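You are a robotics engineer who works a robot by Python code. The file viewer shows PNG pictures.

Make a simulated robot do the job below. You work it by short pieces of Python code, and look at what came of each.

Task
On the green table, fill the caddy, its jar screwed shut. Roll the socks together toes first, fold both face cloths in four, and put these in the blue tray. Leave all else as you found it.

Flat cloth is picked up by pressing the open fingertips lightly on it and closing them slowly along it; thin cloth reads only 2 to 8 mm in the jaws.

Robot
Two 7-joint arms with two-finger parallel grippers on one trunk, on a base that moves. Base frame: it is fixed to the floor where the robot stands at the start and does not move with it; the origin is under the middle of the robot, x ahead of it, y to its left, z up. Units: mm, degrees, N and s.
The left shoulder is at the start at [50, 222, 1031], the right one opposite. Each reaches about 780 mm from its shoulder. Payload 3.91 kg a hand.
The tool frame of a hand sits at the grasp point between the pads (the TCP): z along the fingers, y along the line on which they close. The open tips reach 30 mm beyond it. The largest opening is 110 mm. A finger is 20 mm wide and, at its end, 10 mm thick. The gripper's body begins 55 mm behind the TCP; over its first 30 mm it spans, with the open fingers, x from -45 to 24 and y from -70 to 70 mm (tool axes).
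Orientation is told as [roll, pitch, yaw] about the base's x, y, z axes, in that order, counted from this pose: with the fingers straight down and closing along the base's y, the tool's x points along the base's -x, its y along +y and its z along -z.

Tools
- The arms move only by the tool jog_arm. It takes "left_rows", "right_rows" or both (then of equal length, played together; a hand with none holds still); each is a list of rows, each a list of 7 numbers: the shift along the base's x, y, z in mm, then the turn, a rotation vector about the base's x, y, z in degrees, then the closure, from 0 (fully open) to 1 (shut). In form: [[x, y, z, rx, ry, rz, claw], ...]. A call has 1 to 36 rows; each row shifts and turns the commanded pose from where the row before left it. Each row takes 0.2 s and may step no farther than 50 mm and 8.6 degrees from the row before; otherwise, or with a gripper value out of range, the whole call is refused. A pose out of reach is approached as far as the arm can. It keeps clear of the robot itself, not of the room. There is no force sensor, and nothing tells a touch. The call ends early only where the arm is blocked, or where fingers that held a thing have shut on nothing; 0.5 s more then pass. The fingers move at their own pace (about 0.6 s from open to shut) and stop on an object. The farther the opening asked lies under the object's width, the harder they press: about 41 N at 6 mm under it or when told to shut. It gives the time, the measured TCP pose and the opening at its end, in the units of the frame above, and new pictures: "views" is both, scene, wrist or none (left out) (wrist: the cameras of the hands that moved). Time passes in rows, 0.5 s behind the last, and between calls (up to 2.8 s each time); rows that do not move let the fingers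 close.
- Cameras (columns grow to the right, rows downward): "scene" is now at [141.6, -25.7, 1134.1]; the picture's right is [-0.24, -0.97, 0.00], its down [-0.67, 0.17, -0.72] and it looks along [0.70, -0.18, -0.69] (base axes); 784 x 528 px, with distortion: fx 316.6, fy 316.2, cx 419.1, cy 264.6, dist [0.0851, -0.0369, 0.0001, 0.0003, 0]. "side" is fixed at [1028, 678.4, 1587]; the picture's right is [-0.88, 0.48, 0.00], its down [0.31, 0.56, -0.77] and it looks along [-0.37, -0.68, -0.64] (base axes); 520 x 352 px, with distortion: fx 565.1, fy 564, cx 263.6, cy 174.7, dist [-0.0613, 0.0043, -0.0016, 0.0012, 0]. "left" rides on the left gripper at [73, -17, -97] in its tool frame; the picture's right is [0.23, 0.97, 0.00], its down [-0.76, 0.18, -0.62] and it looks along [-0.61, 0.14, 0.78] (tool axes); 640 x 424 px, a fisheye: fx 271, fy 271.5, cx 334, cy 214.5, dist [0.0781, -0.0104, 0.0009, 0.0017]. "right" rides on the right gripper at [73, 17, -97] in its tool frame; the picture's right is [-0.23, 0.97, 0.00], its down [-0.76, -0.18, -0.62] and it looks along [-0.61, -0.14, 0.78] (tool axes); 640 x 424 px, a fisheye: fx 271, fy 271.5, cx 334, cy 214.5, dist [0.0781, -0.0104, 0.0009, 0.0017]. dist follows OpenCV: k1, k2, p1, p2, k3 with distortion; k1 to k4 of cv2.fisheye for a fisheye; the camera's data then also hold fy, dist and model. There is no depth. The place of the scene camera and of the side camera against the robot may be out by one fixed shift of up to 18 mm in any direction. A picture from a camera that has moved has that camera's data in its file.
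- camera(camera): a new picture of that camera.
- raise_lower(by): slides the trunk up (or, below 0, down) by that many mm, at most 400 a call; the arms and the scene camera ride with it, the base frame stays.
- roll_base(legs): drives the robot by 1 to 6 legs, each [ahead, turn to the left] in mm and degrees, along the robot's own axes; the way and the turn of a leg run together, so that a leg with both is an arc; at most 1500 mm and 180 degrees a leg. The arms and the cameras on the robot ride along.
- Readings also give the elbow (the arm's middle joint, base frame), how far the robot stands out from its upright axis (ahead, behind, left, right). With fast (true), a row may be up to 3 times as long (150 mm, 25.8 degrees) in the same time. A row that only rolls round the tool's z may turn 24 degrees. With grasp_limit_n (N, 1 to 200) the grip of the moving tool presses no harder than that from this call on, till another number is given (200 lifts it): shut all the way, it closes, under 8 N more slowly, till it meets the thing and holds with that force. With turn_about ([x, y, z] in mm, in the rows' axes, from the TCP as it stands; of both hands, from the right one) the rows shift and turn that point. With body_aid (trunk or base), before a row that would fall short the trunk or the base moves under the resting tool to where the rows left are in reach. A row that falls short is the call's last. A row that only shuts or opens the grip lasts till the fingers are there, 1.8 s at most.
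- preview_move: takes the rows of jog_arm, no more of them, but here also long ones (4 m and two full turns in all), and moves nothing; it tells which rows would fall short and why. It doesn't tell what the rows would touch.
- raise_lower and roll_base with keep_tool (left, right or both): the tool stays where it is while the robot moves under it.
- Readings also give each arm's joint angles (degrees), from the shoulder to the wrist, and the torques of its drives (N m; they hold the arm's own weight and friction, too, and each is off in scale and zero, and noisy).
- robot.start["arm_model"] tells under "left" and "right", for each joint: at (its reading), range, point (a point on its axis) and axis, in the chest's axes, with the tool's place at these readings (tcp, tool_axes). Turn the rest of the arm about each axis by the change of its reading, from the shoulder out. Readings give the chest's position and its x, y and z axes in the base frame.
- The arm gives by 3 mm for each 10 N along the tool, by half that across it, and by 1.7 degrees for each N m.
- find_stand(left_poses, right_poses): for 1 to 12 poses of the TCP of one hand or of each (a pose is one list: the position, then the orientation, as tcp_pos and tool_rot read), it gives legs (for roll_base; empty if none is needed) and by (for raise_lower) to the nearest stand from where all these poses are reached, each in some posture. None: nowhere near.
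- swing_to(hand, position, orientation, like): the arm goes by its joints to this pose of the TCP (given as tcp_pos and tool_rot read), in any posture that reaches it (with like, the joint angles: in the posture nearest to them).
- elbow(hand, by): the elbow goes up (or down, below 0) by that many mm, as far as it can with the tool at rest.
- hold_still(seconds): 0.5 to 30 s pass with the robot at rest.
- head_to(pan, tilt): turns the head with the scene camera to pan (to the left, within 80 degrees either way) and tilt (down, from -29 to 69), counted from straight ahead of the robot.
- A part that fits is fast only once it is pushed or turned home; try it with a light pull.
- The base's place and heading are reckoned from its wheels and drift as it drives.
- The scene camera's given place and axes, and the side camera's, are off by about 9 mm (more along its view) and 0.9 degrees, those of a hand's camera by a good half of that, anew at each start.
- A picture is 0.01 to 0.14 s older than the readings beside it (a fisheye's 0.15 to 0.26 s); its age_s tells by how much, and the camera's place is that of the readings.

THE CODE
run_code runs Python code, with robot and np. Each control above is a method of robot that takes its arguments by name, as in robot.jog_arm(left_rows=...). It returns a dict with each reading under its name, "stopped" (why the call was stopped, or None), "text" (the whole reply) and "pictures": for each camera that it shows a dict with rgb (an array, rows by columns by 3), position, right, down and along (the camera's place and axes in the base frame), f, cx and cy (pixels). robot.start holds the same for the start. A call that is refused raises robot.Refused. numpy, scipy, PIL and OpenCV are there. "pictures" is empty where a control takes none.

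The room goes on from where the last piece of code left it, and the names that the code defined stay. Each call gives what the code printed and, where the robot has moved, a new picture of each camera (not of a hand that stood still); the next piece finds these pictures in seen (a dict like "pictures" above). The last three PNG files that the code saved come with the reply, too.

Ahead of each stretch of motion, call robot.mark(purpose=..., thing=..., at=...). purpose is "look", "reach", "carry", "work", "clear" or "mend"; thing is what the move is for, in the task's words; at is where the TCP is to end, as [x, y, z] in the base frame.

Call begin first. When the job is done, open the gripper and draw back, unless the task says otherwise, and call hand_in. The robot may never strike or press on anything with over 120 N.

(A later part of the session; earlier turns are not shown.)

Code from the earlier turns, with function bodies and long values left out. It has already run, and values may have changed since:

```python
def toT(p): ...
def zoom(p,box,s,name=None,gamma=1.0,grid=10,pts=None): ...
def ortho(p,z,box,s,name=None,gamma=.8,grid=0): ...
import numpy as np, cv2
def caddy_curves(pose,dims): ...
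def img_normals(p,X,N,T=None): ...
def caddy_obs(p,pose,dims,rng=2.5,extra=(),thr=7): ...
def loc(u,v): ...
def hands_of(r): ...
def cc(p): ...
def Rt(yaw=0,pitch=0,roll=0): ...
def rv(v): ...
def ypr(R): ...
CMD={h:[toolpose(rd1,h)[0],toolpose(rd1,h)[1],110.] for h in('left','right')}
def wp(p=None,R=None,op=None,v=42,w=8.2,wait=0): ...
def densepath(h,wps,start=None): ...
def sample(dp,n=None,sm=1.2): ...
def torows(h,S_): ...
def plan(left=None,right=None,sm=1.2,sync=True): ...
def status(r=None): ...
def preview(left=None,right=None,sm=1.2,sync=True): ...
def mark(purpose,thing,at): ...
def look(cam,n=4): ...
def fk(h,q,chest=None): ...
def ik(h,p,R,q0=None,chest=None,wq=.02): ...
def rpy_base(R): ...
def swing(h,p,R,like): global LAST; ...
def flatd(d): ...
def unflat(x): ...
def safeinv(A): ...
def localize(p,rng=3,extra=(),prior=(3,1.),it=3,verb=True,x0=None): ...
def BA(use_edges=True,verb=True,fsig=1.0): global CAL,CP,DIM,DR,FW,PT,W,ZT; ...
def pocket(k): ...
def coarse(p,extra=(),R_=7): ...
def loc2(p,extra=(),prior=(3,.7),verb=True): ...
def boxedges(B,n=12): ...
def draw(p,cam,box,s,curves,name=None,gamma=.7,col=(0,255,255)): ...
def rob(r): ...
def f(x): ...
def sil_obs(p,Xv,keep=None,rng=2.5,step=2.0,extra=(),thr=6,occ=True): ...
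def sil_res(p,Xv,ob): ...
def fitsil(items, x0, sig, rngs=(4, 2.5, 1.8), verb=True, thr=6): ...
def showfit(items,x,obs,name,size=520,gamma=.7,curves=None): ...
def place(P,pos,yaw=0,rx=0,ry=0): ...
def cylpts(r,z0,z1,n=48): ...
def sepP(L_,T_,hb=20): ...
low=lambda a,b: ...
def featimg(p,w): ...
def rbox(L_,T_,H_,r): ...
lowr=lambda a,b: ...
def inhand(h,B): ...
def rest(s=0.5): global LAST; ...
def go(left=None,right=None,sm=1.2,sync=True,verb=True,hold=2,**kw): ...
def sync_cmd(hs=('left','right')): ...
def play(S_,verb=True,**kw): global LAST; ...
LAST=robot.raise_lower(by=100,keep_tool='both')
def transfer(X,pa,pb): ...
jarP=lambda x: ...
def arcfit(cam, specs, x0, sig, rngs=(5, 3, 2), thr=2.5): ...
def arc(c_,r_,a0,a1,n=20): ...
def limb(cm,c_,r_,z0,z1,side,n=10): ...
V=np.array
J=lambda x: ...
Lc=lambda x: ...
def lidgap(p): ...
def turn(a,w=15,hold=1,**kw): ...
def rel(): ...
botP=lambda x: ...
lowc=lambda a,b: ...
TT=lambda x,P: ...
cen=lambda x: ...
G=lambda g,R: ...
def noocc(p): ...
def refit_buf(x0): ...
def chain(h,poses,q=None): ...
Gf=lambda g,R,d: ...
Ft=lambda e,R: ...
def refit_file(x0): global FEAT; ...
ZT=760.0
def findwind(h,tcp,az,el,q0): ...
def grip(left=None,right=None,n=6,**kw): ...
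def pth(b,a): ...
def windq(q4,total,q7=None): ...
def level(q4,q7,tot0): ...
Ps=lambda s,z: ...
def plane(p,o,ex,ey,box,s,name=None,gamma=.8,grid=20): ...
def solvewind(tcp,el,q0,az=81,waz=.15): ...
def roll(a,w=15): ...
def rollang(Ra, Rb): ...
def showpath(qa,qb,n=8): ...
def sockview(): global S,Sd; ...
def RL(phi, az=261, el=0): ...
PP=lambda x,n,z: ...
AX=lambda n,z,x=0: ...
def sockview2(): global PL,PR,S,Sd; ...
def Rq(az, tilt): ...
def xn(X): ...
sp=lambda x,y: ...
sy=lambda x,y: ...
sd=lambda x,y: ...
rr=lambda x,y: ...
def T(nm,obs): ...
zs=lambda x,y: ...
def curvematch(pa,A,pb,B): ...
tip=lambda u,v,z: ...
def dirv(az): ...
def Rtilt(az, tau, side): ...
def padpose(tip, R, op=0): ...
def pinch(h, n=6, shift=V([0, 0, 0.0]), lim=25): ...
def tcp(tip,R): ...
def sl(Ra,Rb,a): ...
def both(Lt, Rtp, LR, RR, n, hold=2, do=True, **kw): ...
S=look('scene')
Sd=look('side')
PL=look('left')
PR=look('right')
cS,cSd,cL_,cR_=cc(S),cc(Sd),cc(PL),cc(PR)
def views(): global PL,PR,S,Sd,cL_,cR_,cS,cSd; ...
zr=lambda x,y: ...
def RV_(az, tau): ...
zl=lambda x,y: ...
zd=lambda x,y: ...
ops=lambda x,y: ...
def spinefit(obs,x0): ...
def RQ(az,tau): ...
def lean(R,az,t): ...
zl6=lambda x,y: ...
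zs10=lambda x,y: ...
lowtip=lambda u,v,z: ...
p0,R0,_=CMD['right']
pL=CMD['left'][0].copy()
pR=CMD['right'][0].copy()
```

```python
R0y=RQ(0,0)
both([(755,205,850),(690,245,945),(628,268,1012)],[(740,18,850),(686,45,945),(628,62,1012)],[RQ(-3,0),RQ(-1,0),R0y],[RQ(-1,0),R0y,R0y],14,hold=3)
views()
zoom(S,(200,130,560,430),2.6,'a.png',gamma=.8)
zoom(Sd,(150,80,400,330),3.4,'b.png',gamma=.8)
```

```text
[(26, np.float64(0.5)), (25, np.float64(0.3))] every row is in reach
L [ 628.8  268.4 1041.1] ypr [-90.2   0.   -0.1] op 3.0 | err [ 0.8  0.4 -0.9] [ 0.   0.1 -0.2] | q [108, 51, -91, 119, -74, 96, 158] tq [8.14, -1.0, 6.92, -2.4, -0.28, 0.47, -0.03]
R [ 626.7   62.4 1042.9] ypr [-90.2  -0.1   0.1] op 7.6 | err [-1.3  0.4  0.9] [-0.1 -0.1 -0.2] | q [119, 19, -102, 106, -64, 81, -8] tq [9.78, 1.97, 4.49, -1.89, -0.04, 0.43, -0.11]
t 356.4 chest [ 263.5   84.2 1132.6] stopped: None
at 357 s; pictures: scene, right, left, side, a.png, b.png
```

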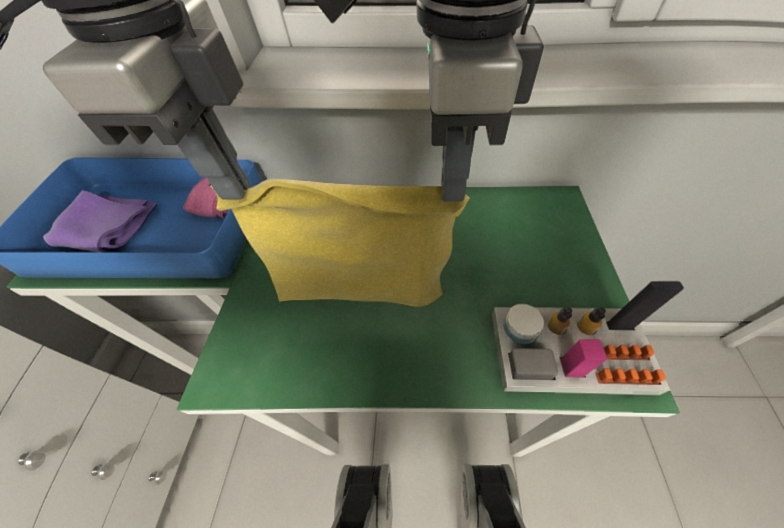

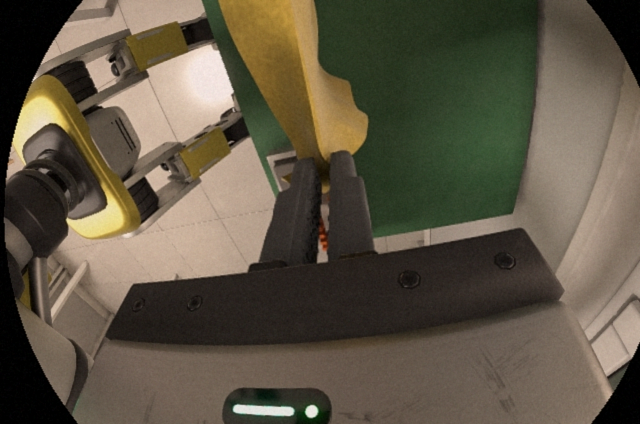

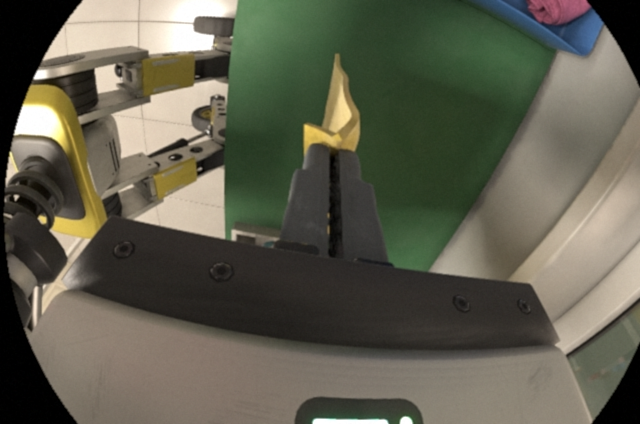

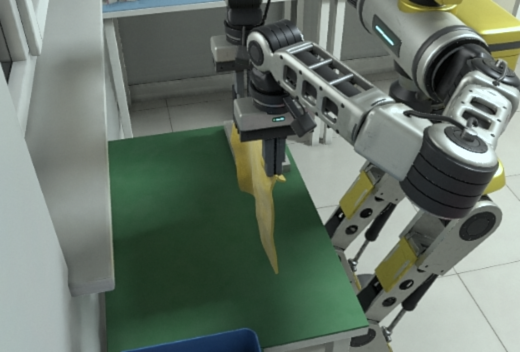

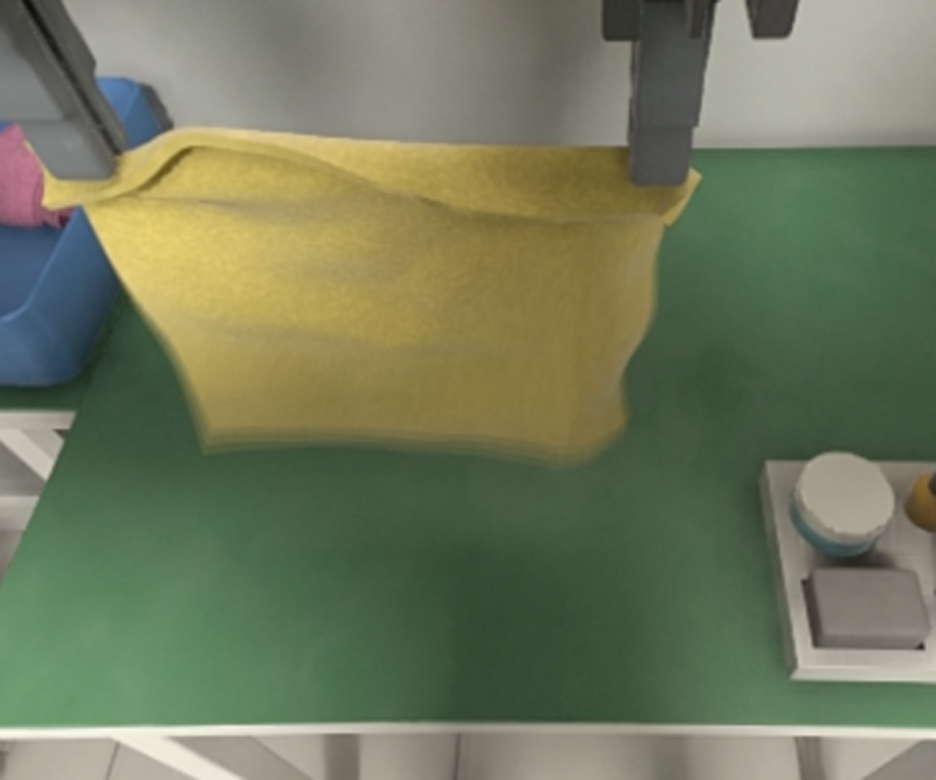

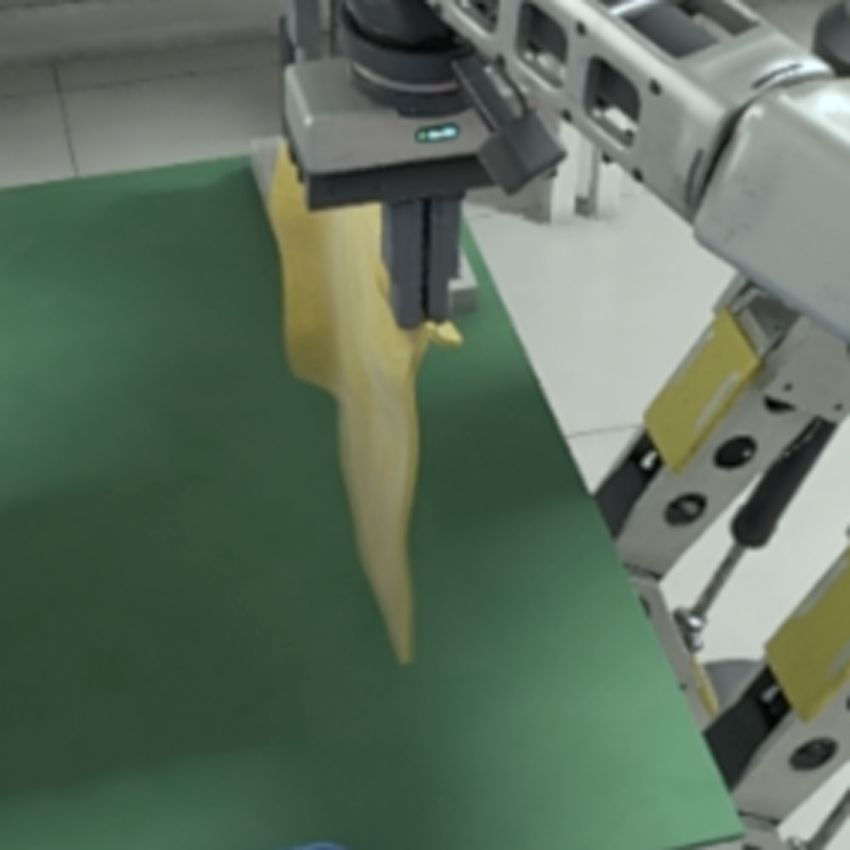

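```python
views()
zoom(S,(200,160,490,330),3.2,'a.png',gamma=.8)
zoom(Sd,(200,110,330,290),5,'b.png',gamma=.8)
zoom(PL,(280,30,400,180),6,'c.png',gamma=.8)
```

```text
at 358 s; pictures: a.png, b.png, c.png
```

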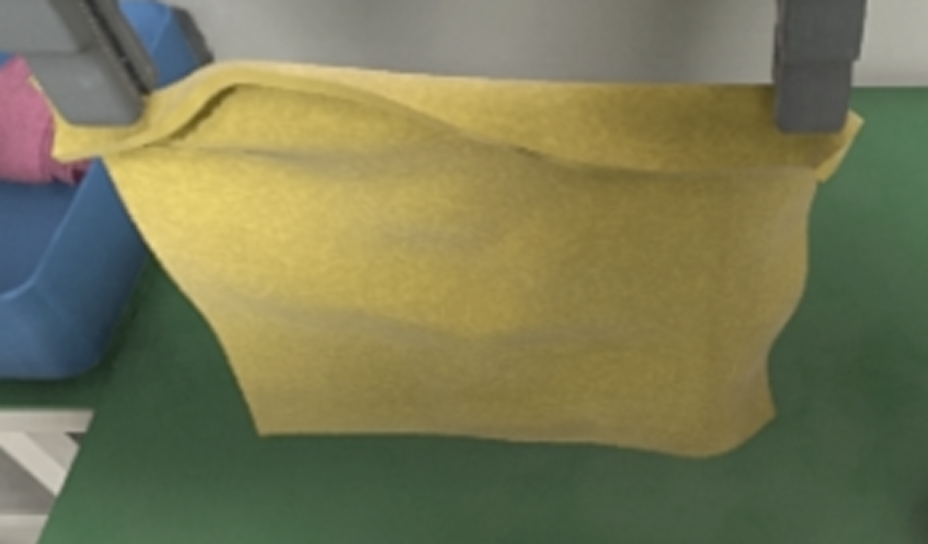

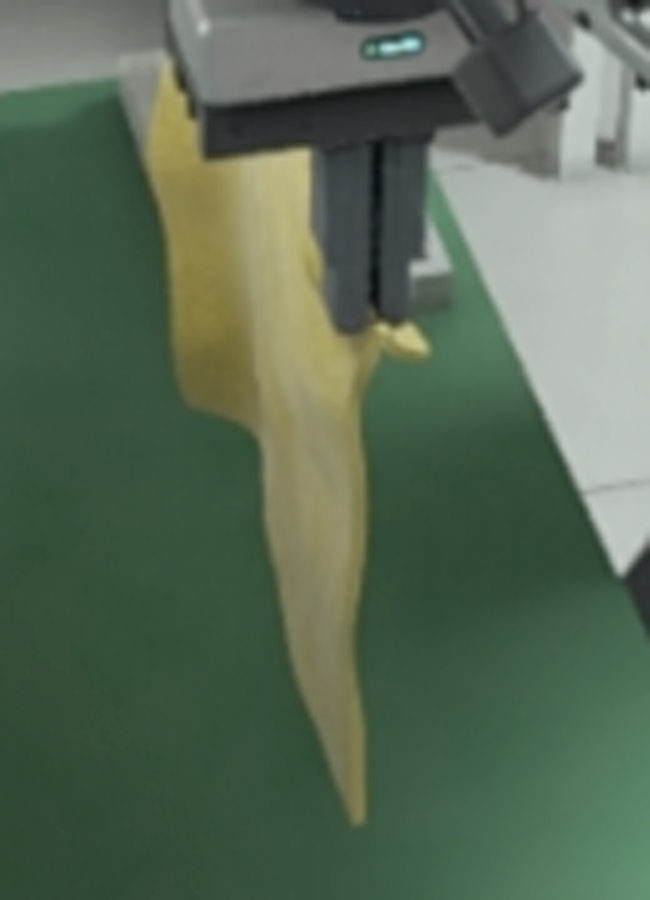

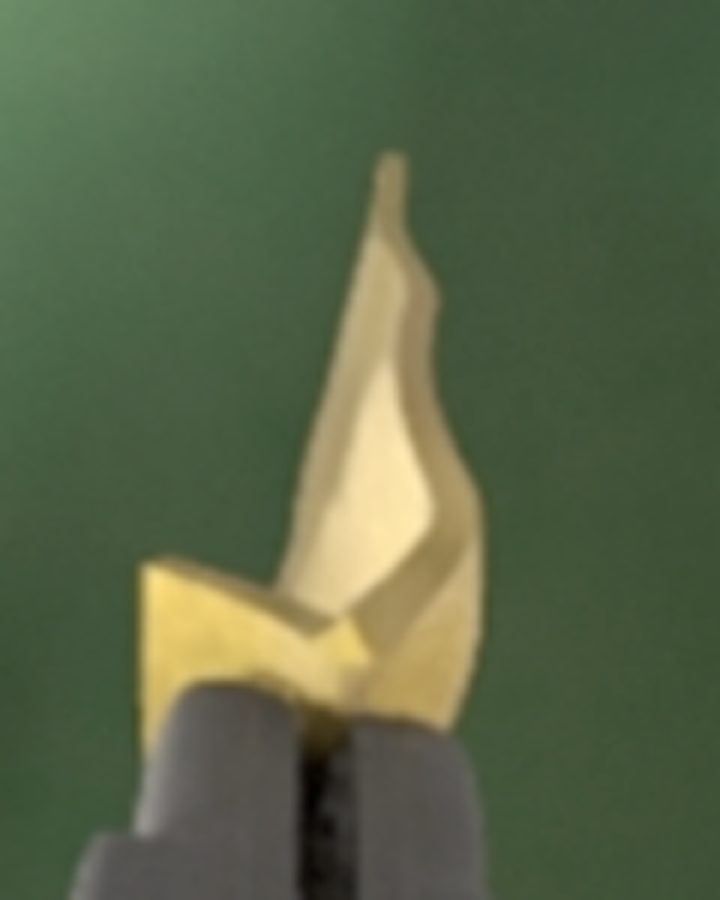

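```python
def zz_(box,s,x,y): return (box[0]+(x+.5)/s-.5,box[1]+(y+.5)/s-.5)
bS=(200,160);bD=(200,110);bL=(280,30)
A=T('BL',[(cS,zz_(bS,3.2,260,435)),(cSd,zz_(bD,5,358,825)),(cL_,zz_(bL,6,392,153))])
B=T('BR',[(cS,zz_(bS,3.2,775,415)),(cSd,zz_(bD,5,183,402))])
C=T('curl',[(cS,zz_(bS,3.2,700,457)),(cSd,zz_(bD,5,262,445))])
T('TL',[(cS,zz_(bS,3.2,55,158)),(cSd,zz_(bD,5,428,352)),(cL_,zz_(bL,6,145,565))])
print(np.linalg.norm(A-C)+np.linalg.norm(C-B))
```

```text
BL [636.5 300.1 804.8] [[0.2, -0.3], [0.7, 0.2], [0.5, 0.5]]
BR [649.2  59.  799.9] [[0.5, -0.8], [0.5, 0.4]]
curl [624.2  95.4 802.9] [[0.3, -0.5], [0.4, 0.2]]
TL [ 612.4  281.5 1004.3] [[-0.6, -0.5], [0.3, 0.9], [-0.6, 2.9]]
249.3094436031594
at 358 s; pictures: none, as the robot has not moved
```

```python
pth=[(630,980),(655,960),(700,922),(746,878)]
mark('work','yellow face cloth',tcp((746,269,878),R0y))
both([(u,269,z) for u,z in pth],[(u,61,z) for u,z in pth],[R0y]*4,[R0y]*4,12,hold=2)
views()
ortho(cS,763,(580,800,10,340),2.8,'a.png',grid=20)
ortho(cSd,763,(580,800,10,340),2.8,'b.png',grid=20)
```

```text
[(20, np.float64(0.0)), (20, np.float64(0.0))] every row is in reach
NOTE ['stopped in row 9 (right hand): the held thing left the tool; the commanded pose is now the measured one']
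ENDED EARLY
L [710.4 270.  941.9] ypr [-90.2   0.1  -0.1] op 3.0 | err [0. 0. 0.] [0. 0. 0.] | q [96, 44, -97, 102, -87, 86, 147] tq [10.59, -0.23, 8.22, -0.04, -0.08, 0.04, 0.01]
R [708.5  61.7 943.5] ypr [-90.3  -0.2   0.3] op 0.0 | err [0. 0. 0.] [0. 0. 0.] | q [106, 15, -111, 90, -74, 74, -19] tq [12.39, 0.59, 5.19, -0.67, -0.08, -0.08, -0.01]
t 360.5 chest [ 263.5   84.2 1132.9] stopped: stopped in row 9 (right hand): the held thing left the tool; the commanded pose is now the measured one
Traceback (most recent call last):
  File "code175", line 3, in <module>
    both([(u,269,z) for u,z in pth],[(u,61,z) for u,z in pth],[R0y]*4,[R0y]*4,12,hold=2)
    ~~~~^^^^^^^^^^^^^^^^^^^^^^^^^^^^^^^^^^^^^^^^^^^^^^^^^^^^^^^^^^^^^^^^^^^^^^^^^^^^^^^^
  File "code135", line 24, in both
    kw.setdefault('views','none');return play(S_,True,**kw)
                                         ~~~~^^^^^^^^^^^^^^
  File "code40", line 12, in play
    print('ENDED EARLY');sync_cmd(list(S_));status(r);raise RuntimeError('early end')
                                                      ^^^^^^^^^^^^^^^^^^^^^^^^^^^^^^^
RuntimeError: early end
at 361 s; pictures: scene, right, left, side
```

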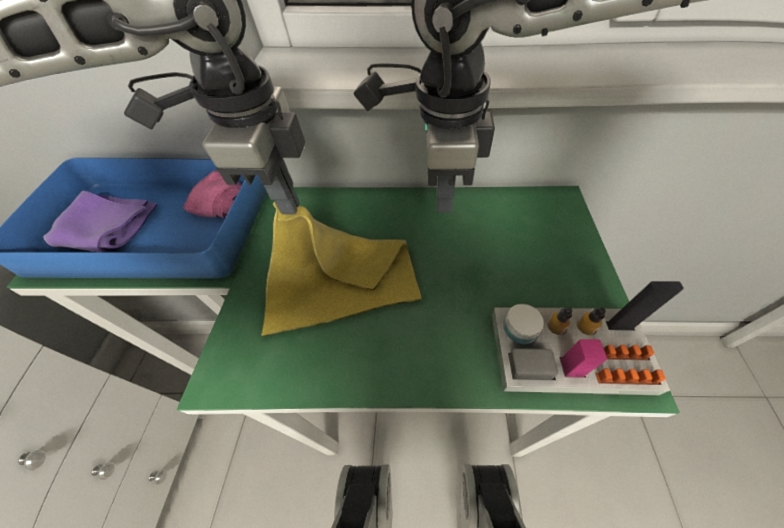

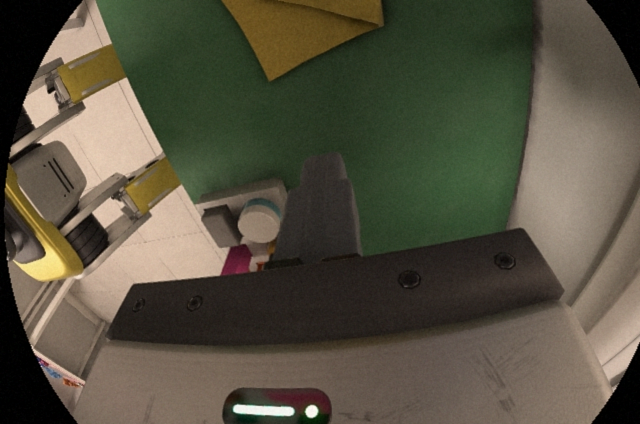

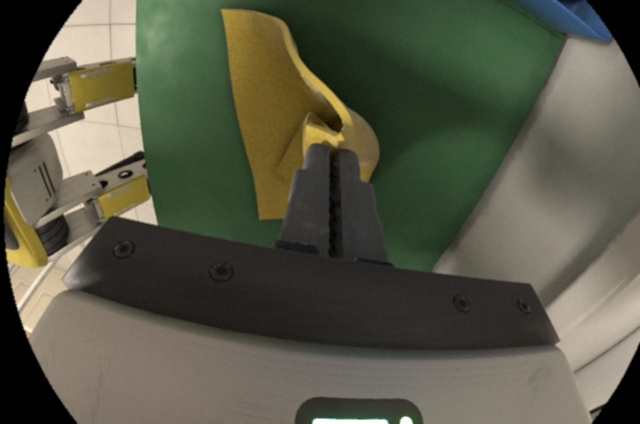

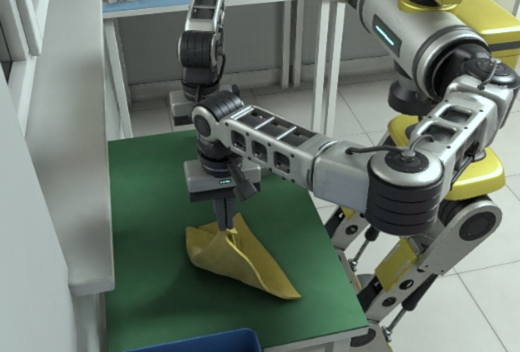

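```python
print(CMD['left'][2],CMD['right'][2])
views()
ortho(cS,764,(550,800,30,360),2.8,'a.png',grid=20)
ortho(cSd,764,(550,800,30,360),2.8,'b.png',grid=20)
zoom(S,(245,185,440,345),4.8,'c.png',gamma=.8)
```

```text
0.0 0.0
at 362 s; pictures: a.png, b.png, c.png
```

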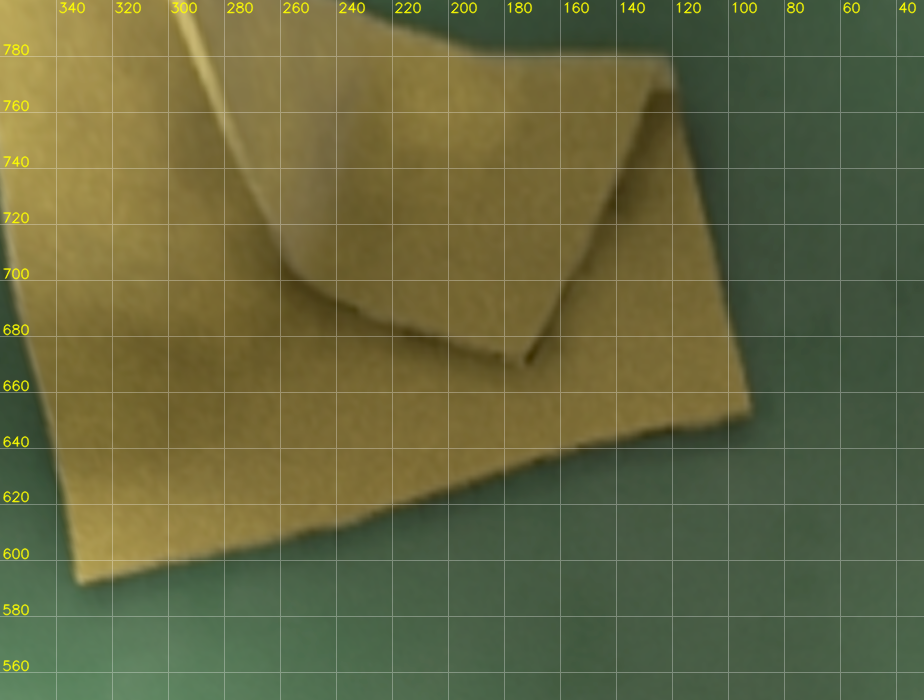

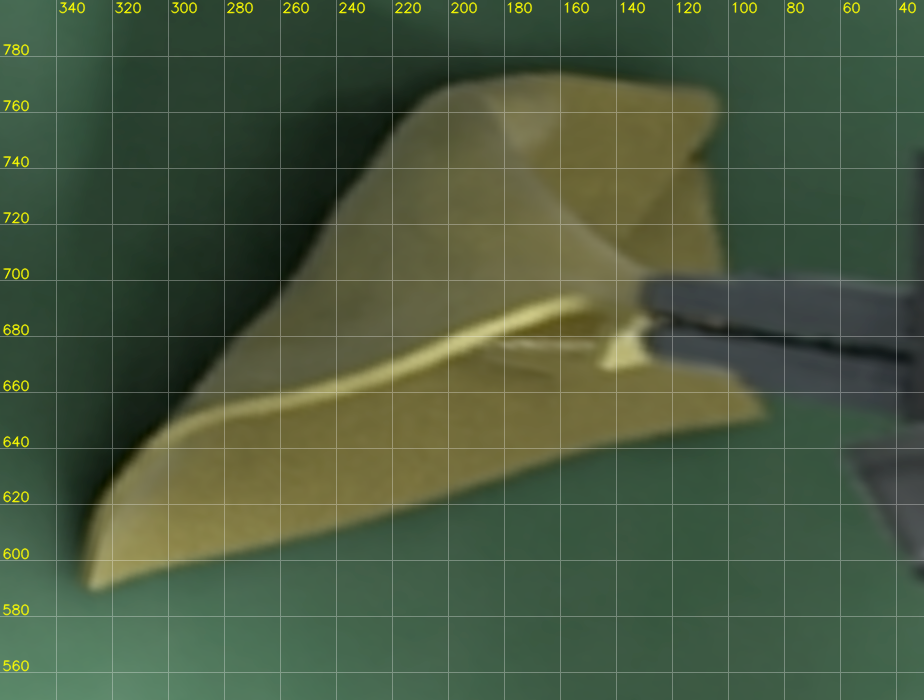

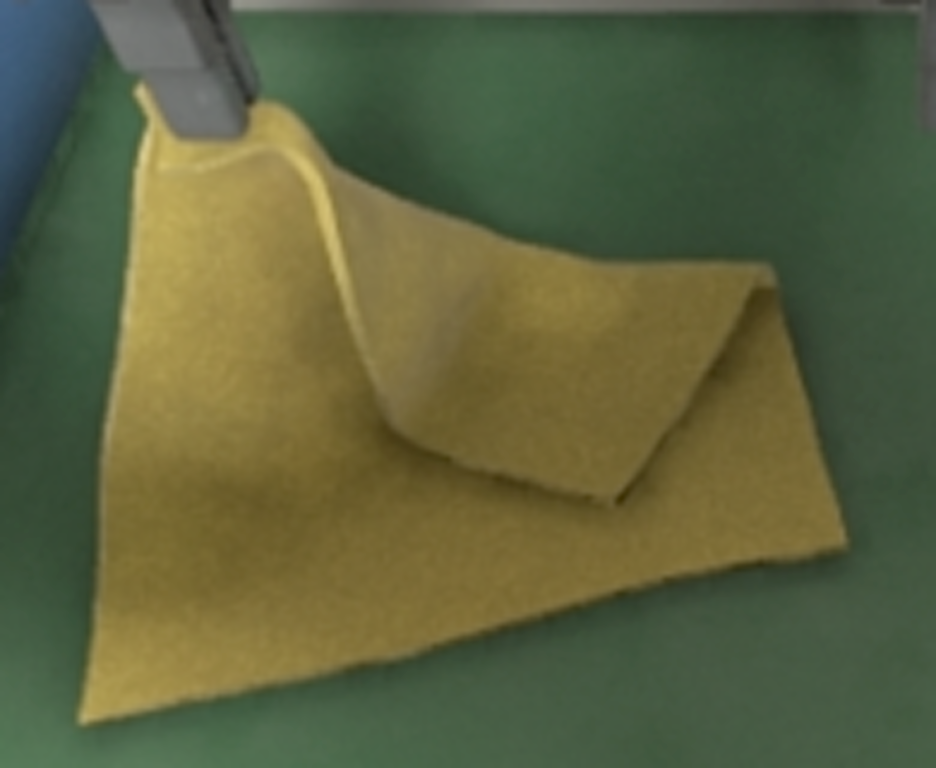

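```python
zoom(PR,(200,0,410,100),4.5,'a.png',gamma=.7)
zoom(PL,(205,0,400,230),4,'b.png',gamma=.7)
zoom(Sd,(175,205,310,310),7,'c.png',gamma=.7)
```

```text
at 362 s; pictures: a.png, b.png, c.png
```

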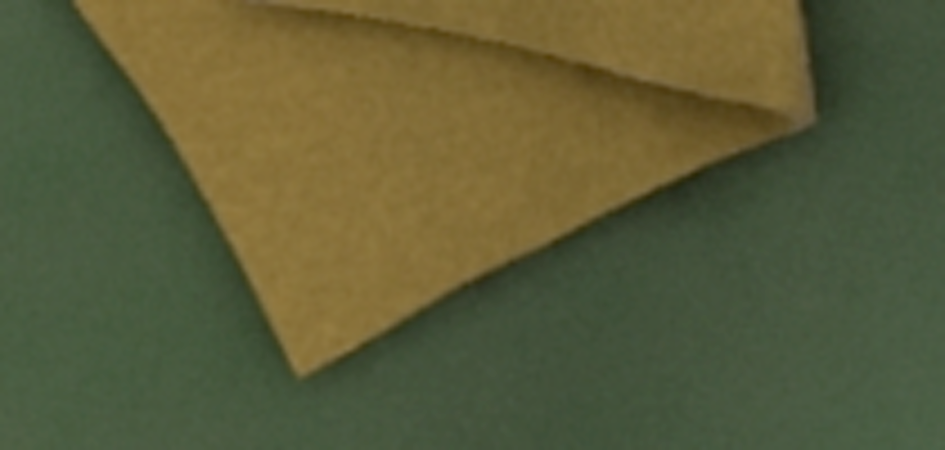

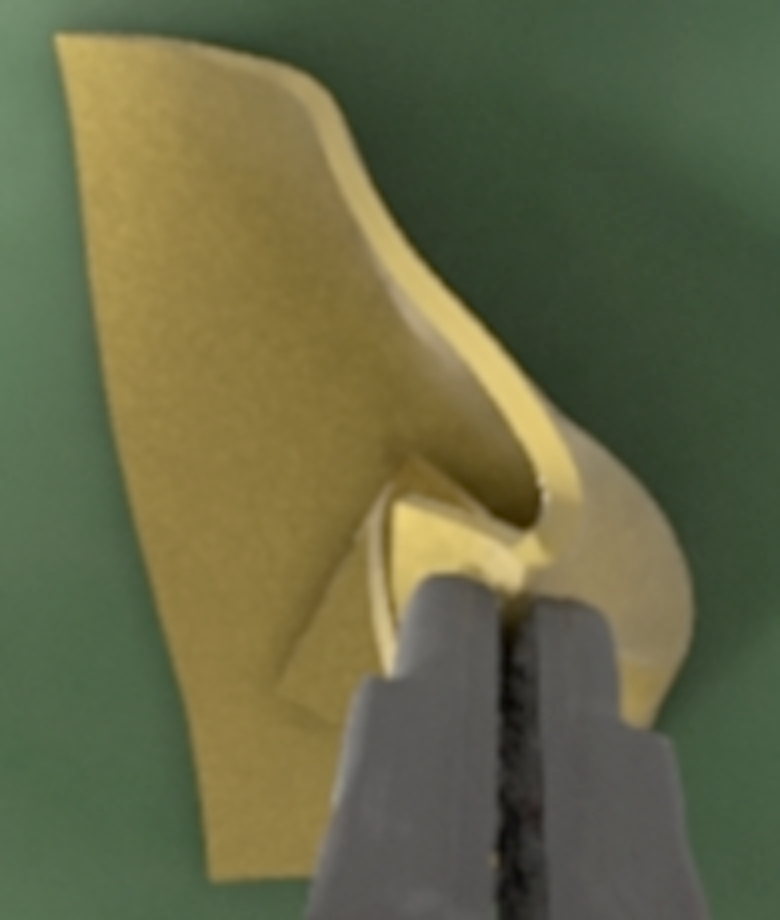

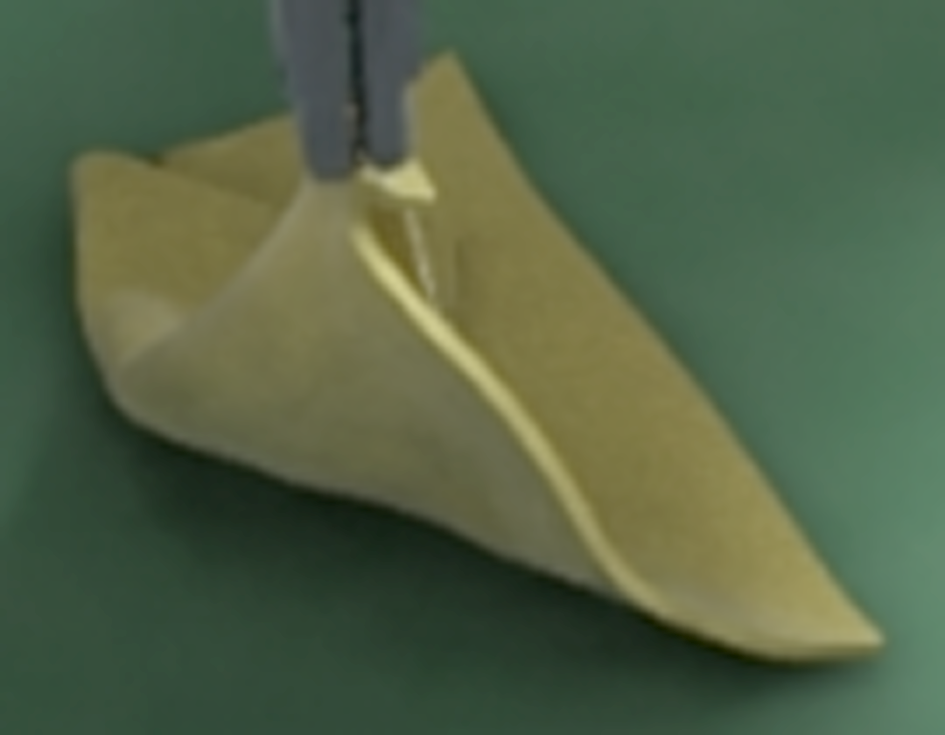

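```python
s_=lambda x,y:zz_((245,185),4.8,x,y); r_=lambda x,y:zz_((200,0),4.5,x,y); l_=lambda x,y:zz_((205,0),4,x,y); d_=lambda x,y:zz_((175,205),7,x,y)
TR=T('TR',[(cS,s_(613,502)),(cL_,l_(277,690)),(cR_,r_(245,2))])
BL=T('BL',[(cS,s_(80,722)),(cL_,l_(55,36)),(cSd,d_(885,640))])
BR=T('BR',[(cS,s_(848,546)),(cL_,l_(210,882)),(cR_,r_(300,379)),(cSd,d_(450,50))])
print('right edge');curvematch(cS,[s_(640,465),s_(680,405),s_(715,350),s_(745,298)],cR_,[r_(245,2),r_(350,14),r_(450,35),r_(600,75),r_(700,97),r_(785,113)])
print('top edge');curvematch(cS,[s_(540,487),s_(470,465),s_(420,447),s_(390,420),s_(360,340),s_(335,260)],cL_,[l_(277,690),l_(320,600),l_(360,535),l_(395,480),l_(412,455)])
print('top edge b');curvematch(cS,[s_(390,420),s_(360,340),s_(335,260)],cL_,[l_(412,455),l_(385,490),l_(372,540),l_(375,610),l_(388,675)])
```

```text
TR [666.5 171.5 771.5] [[0.3, -0.1], [0.4, -0.1], [-0.7, -0.2]]
BL [590.5 330.5 767.7] [[-0.2, 0.1], [-0.5, 0.4], [-0.3, 0.2]]
BR [651.7  91.6 767.7] [[-0.1, -0.5], [0.8, 0.2], [-1.0, 1.2], [0.4, 0.5]]
right edge
[682. 164. 771.] 0.0
[706. 151. 773.] 0.4
[728. 139. 777.] 0.3
[749. 129. 781.] 0.0
top edge
[673. 198. 770.] 0.0
[683. 223. 770.] 0.1
[689. 241. 772.] 0.0
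[690. 248. 787.] 0.0
[683. 242. 842.] 0.1
[680. 239. 882.] 2.3
top edge b
[690. 248. 788.] 0.0
[689. 246. 834.] 0.0
[694. 245. 867.] 0.5
at 362 s; pictures: none, as the robot has not moved
```

```python
n_=dirv(14.2);t_=dirv(14.2-90)
gLt=V([590.5,330.5,0])+26*n_+17*t_; gRt=V([651.7,91.6,0])+26*n_-17*t_
print(gLt,gRt)
RLy=RQ(11,0);RRy=RQ(14,0)
chain('left',[(tcp((750,292,835),R0y),R0y),(tcp((690,305,845),RQ(5,0)),RQ(5,0)),(tcp(gLt+[0,0,790],RLy),RLy),(tcp(gLt+[0,0,762],RLy),RLy),(tcp((625,300,880),RQ(5,0)),RQ(5,0)),(tcp((628,270,1012),R0y),R0y)])
mark('mend','yellow face cloth',tcp(gLt+[0,0,763],RLy))
Lw=[wp(p=tcp((738,284,872),R0y),R=R0y,v=24),wp(p=tcp((756,295,828),R0y),v=22)]
Rw=[wp(p=tcp((690,90,850),RQ(8,0)),R=RQ(8,0),op=34,v=24),wp(p=tcp(gRt+[0,0,805],RRy),R=RRy,v=22)]
r=preview(Lw,Rw);print(r['text'])
if 'every row' in r['text']:
    go(Lw,Rw,hold=0,verb=False,grasp_limit_n=25)
    go(left=[wp(op=34)],sm=.01,hold=0)
    views()
```

```text
[619.88 320.4    0.  ] [672.74 114.46   0.  ]
[750. 292. 865.] [  87.   41. -101.   89.  -92.   77.  138.] 0.0 elbow [ 549.  489. 1119.] wrist [ 750.  292. 1055.]
[690. 305. 875.] [  89.   51. -102.  106.  -94.   78.  151.] 0.0 elbow [ 515.  526. 1125.] wrist [ 690.  305. 1065.]
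[620. 320. 820.] [  82.   59. -106.  119. -105.   72.  164.] 0.0 elbow [ 478.  553. 1104.] wrist [ 620.  320. 1010.]
[620. 320. 792.] [  79.   58. -108.  116. -109.   69.  164.] 0.0 elbow [ 482.  549. 1093.] wrist [620. 320. 982.]
[625. 300. 910.] [  92.   58. -100.  123.  -93.   83.  160.] 0.0 elbow [ 485.  550. 1136.] wrist [ 625.  300. 1100.]
[ 628.  270. 1042.] [107.  51. -89. 119. -74.  97. 158.] 0.0 elbow [ 505.  528. 1191.] wrist [ 628.  270. 1232.]
7 rows: every row is in reach
every row is in reach
L [756.4 295.1 858. ] ypr [-90.2   0.1  -0.1] op 33.8 | err [0.4 0.1 0. ] [ 0.1  0.1 -0.2] | q [86, 41, -100, 87, -92, 77, 137] tq [11.36, 0.18, 8.13, 0.02, 0.01, 0.14, -0.07]
R [672.6 114.9 835.3] ypr [-76.   -0.2  -0. ] op 35.0 | err [-0.1  0.4  0.3] [-0.2 -0.  -0. ] | q [94, 4, -116, 87, -84, 65, -23] tq [11.98, 0.72, 5.11, 0.02, 0.05, 0.03, -0.06]
t 364.0 chest [ 263.5   84.2 1132.9] stopped: None
at 365 s; pictures: scene, right, left, side
```

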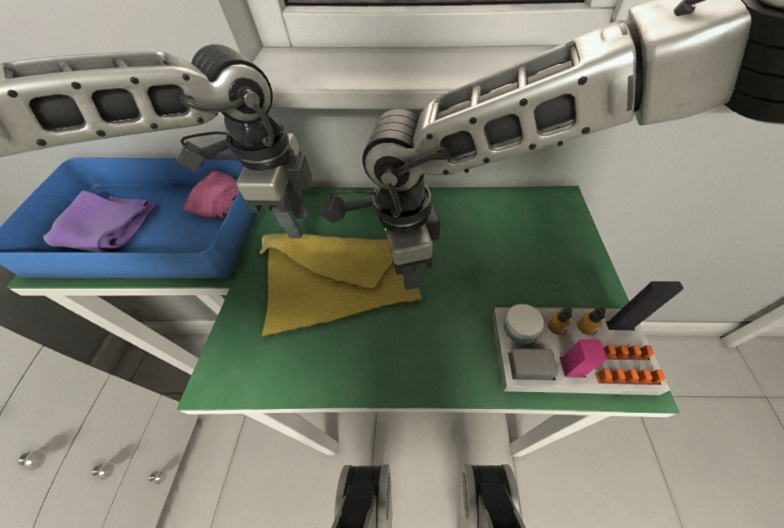

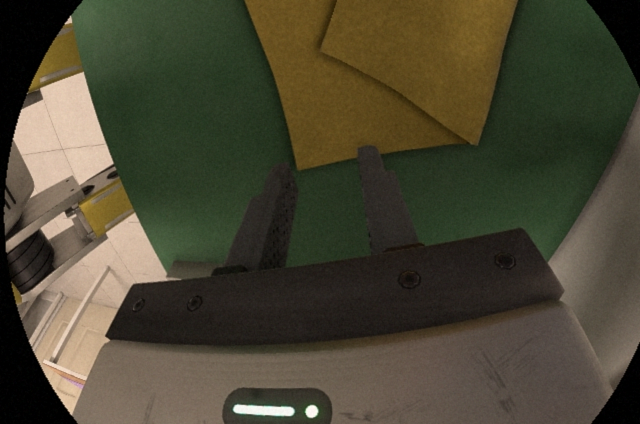

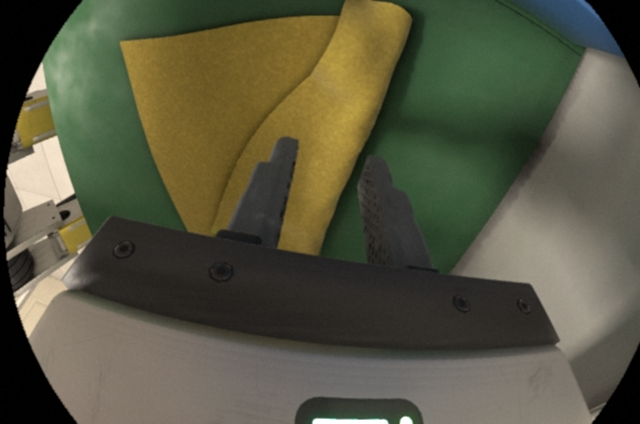

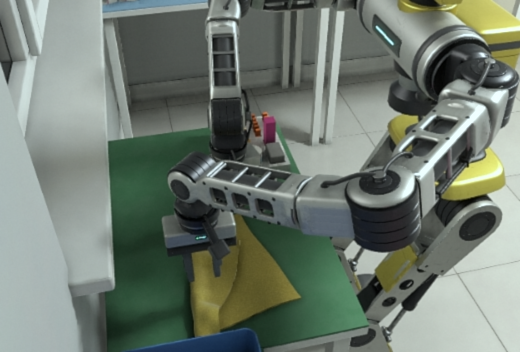

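```python
views()
ortho(cL_,765,(560,720,240,380),4.5,'a.png',grid=10)
ortho(cR_,765,(620,780,60,200),4.5,'b.png',grid=10)
ortho(cS,765,(550,820,60,400),2.6,'c.png',grid=20)
```

```text
at 365 s; pictures: a.png, b.png, c.png
```

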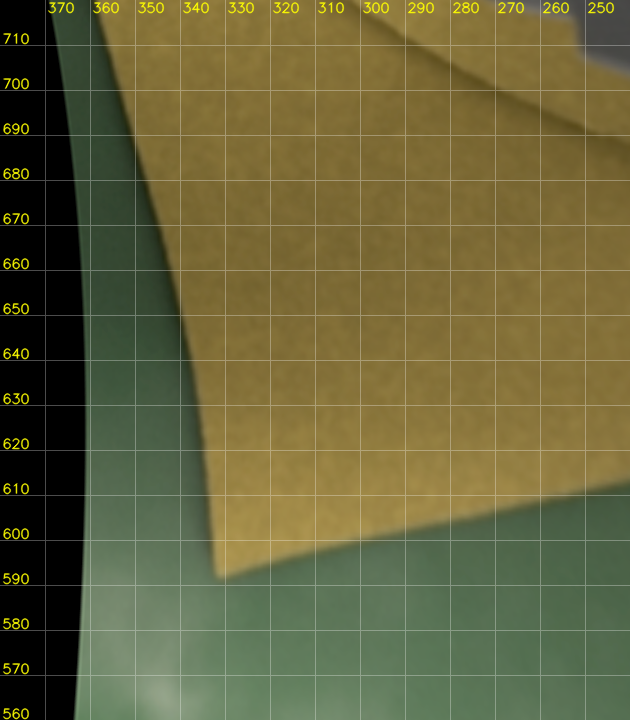

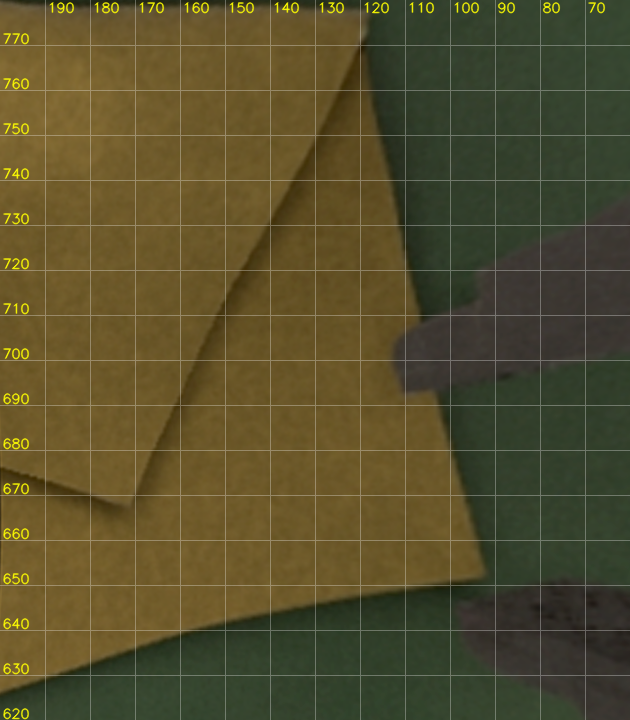

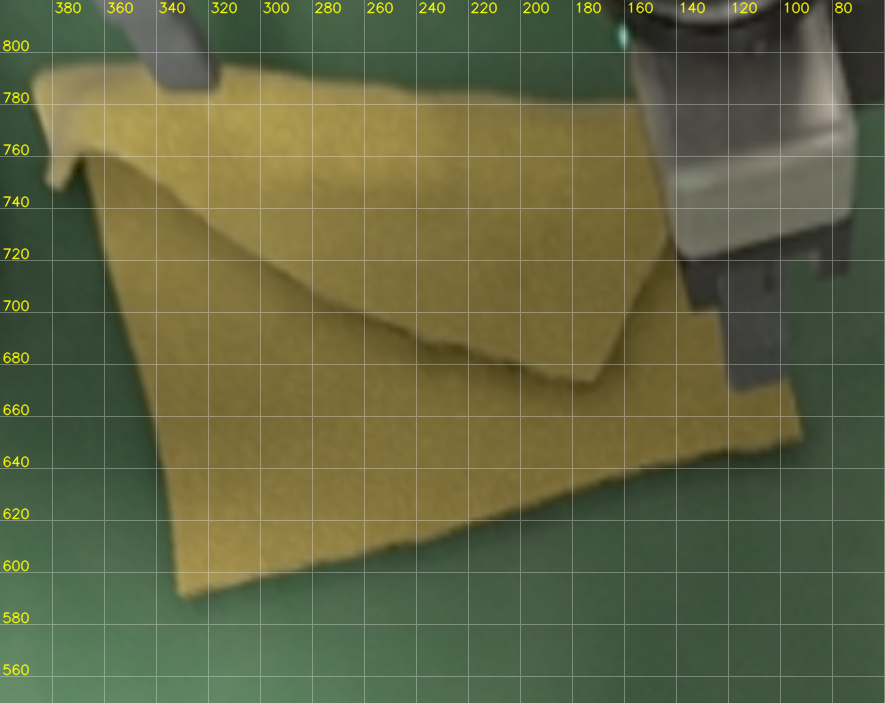

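```python
RLy=RQ(10,0);RRy=RQ(12,0)
Lw=[wp(p=V([700,305,856]),R=RQ(4,0),v=36),wp(p=V([632,316,828]),R=RLy,v=34),wp(p=V([622.5,317,808]),v=18),wp(p=V([622.5,317,796]),v=10),wp(p=V([622.5,317,790.6]),v=5)]
Rw=[wp(p=V([675.3,116,812]),R=RRy,v=6),wp(p=V([675.3,116,796]),v=8),wp(p=V([675.3,116,790.3]),v=5)]
r=preview(Lw,Rw);print(r['text'])
if 'every row' in r['text']:
    go(Lw,Rw,sm=.8,hold=1)
    views()
    zoom(PL,(240,70,440,250),4,'a.png',gamma=.8)
    zoom(PR,(220,70,420,250),4,'b.png',gamma=.8)
```

```text
9 rows: every row is in reach
every row is in reach
L [622.1 316.7 793.5] ypr [-80.1   0.2   0.1] op 33.8 | err [-0.4 -0.3  2.9] [ 0.2 -0.1 -0.1] | q [79, 57, -108, 116, -108, 69, 163] tq [6.84, 0.86, 5.25, 1.83, 0.06, -0.09, -0.02]
R [675.3 116.4 793.9] ypr [-77.9  -0.2   0.2] op 33.8 | err [-0.   0.4  3.6] [-0.2 -0.2  0.1] | q [89, 2, -118, 83, -87, 62, -22] tq [9.01, -0.16, 2.65, 0.22, 0.02, -0.19, -0.09]
t 367.0 chest [ 262.6   84.  1132.6] stopped: None
at 367 s; pictures: scene, right, left, side, a.png, b.png
```

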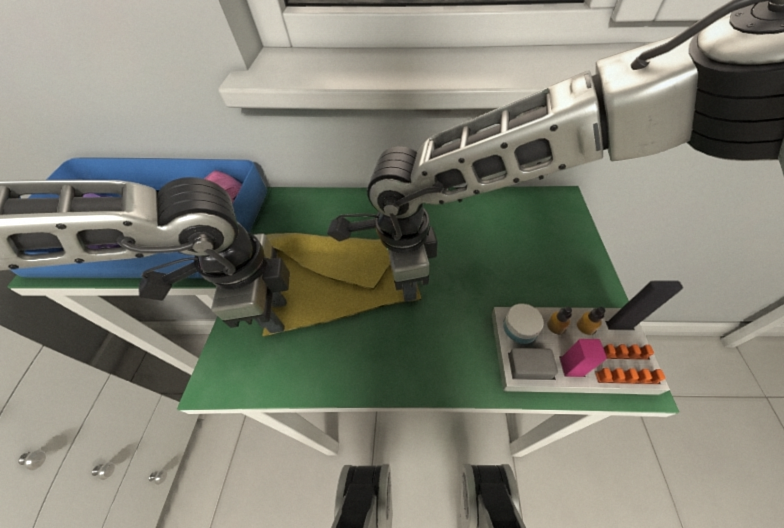

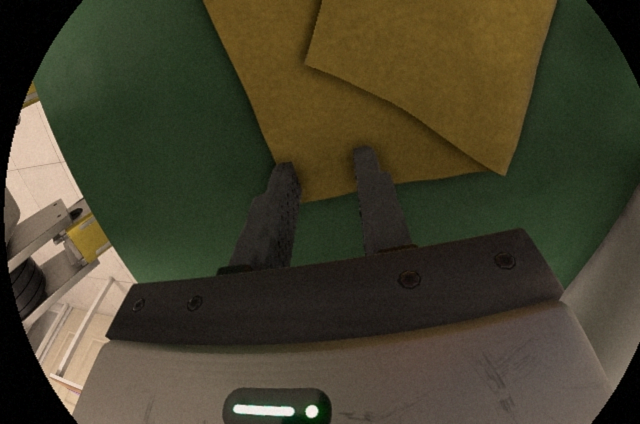

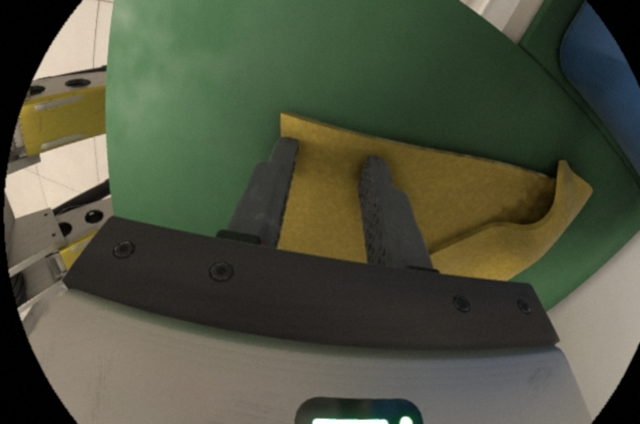

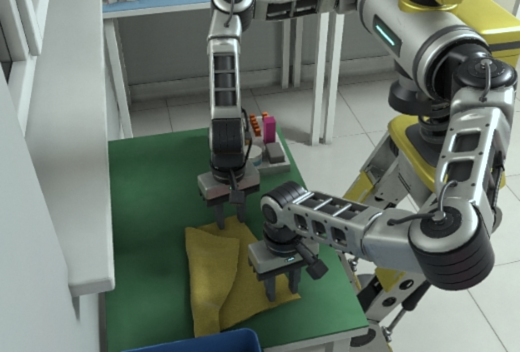

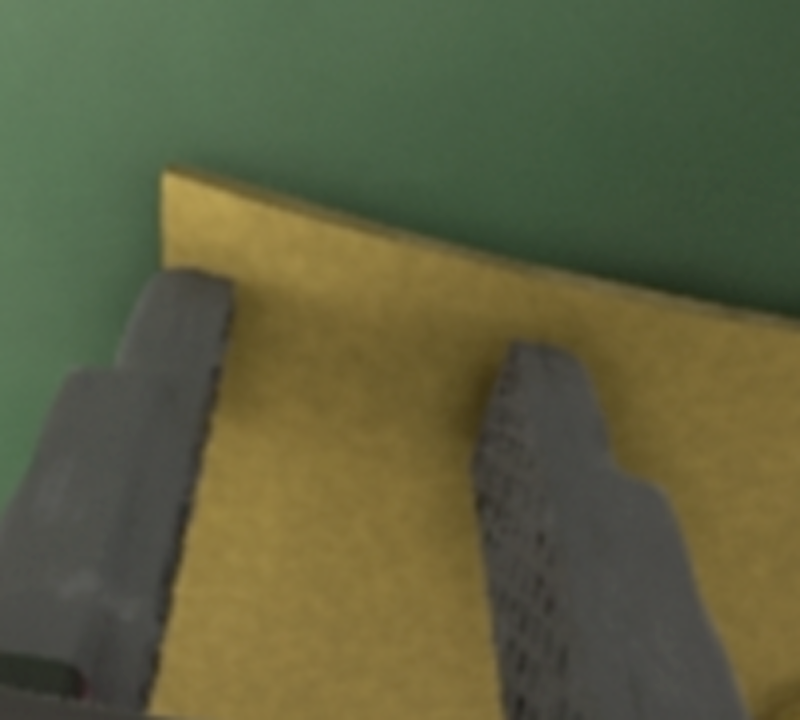

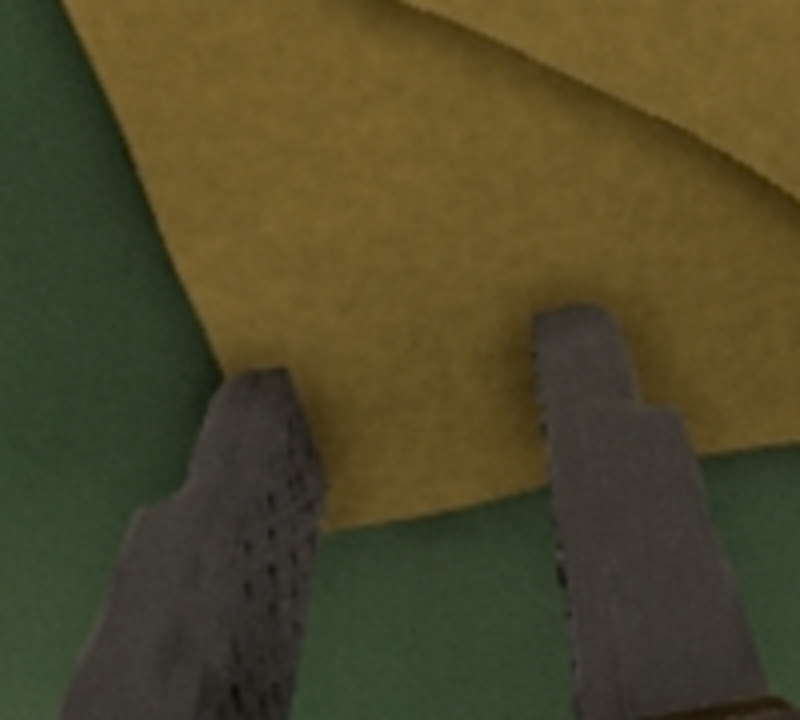

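```python
go(left=[wp(op=0)],right=[wp(op=0)],sm=.01,hold=0,grasp_limit_n=25)
views()
zoom(PL,(270,100,400,220),7,'a.png',gamma=.7)
zoom(PR,(260,100,390,220),7,'b.png',gamma=.6)
```

```text
L [622.9 315.8 793.9] ypr [-80.1  -0.1   0. ] op 3.4 | err [ 0.4 -1.2  3.3] [-0.1 -0.  -0.1] | q [79, 57, -108, 116, -108, 69, 163] tq [6.58, 1.1, 4.88, 0.71, -0.11, 0.29, -0.03]
R [675.4 117.4 795.1] ypr [-77.9   0.    0.3] op 4.2 | err [0.1 1.4 4.8] [ 0.1 -0.3  0.1] | q [89, 2, -118, 83, -87, 62, -22] tq [7.76, -0.14, 1.69, 0.54, 0.1, 0.12, -0.07]
t 369.4 chest [ 262.6   84.  1132.6] stopped: None
at 369 s; pictures: scene, right, left, side, a.png, b.png
```

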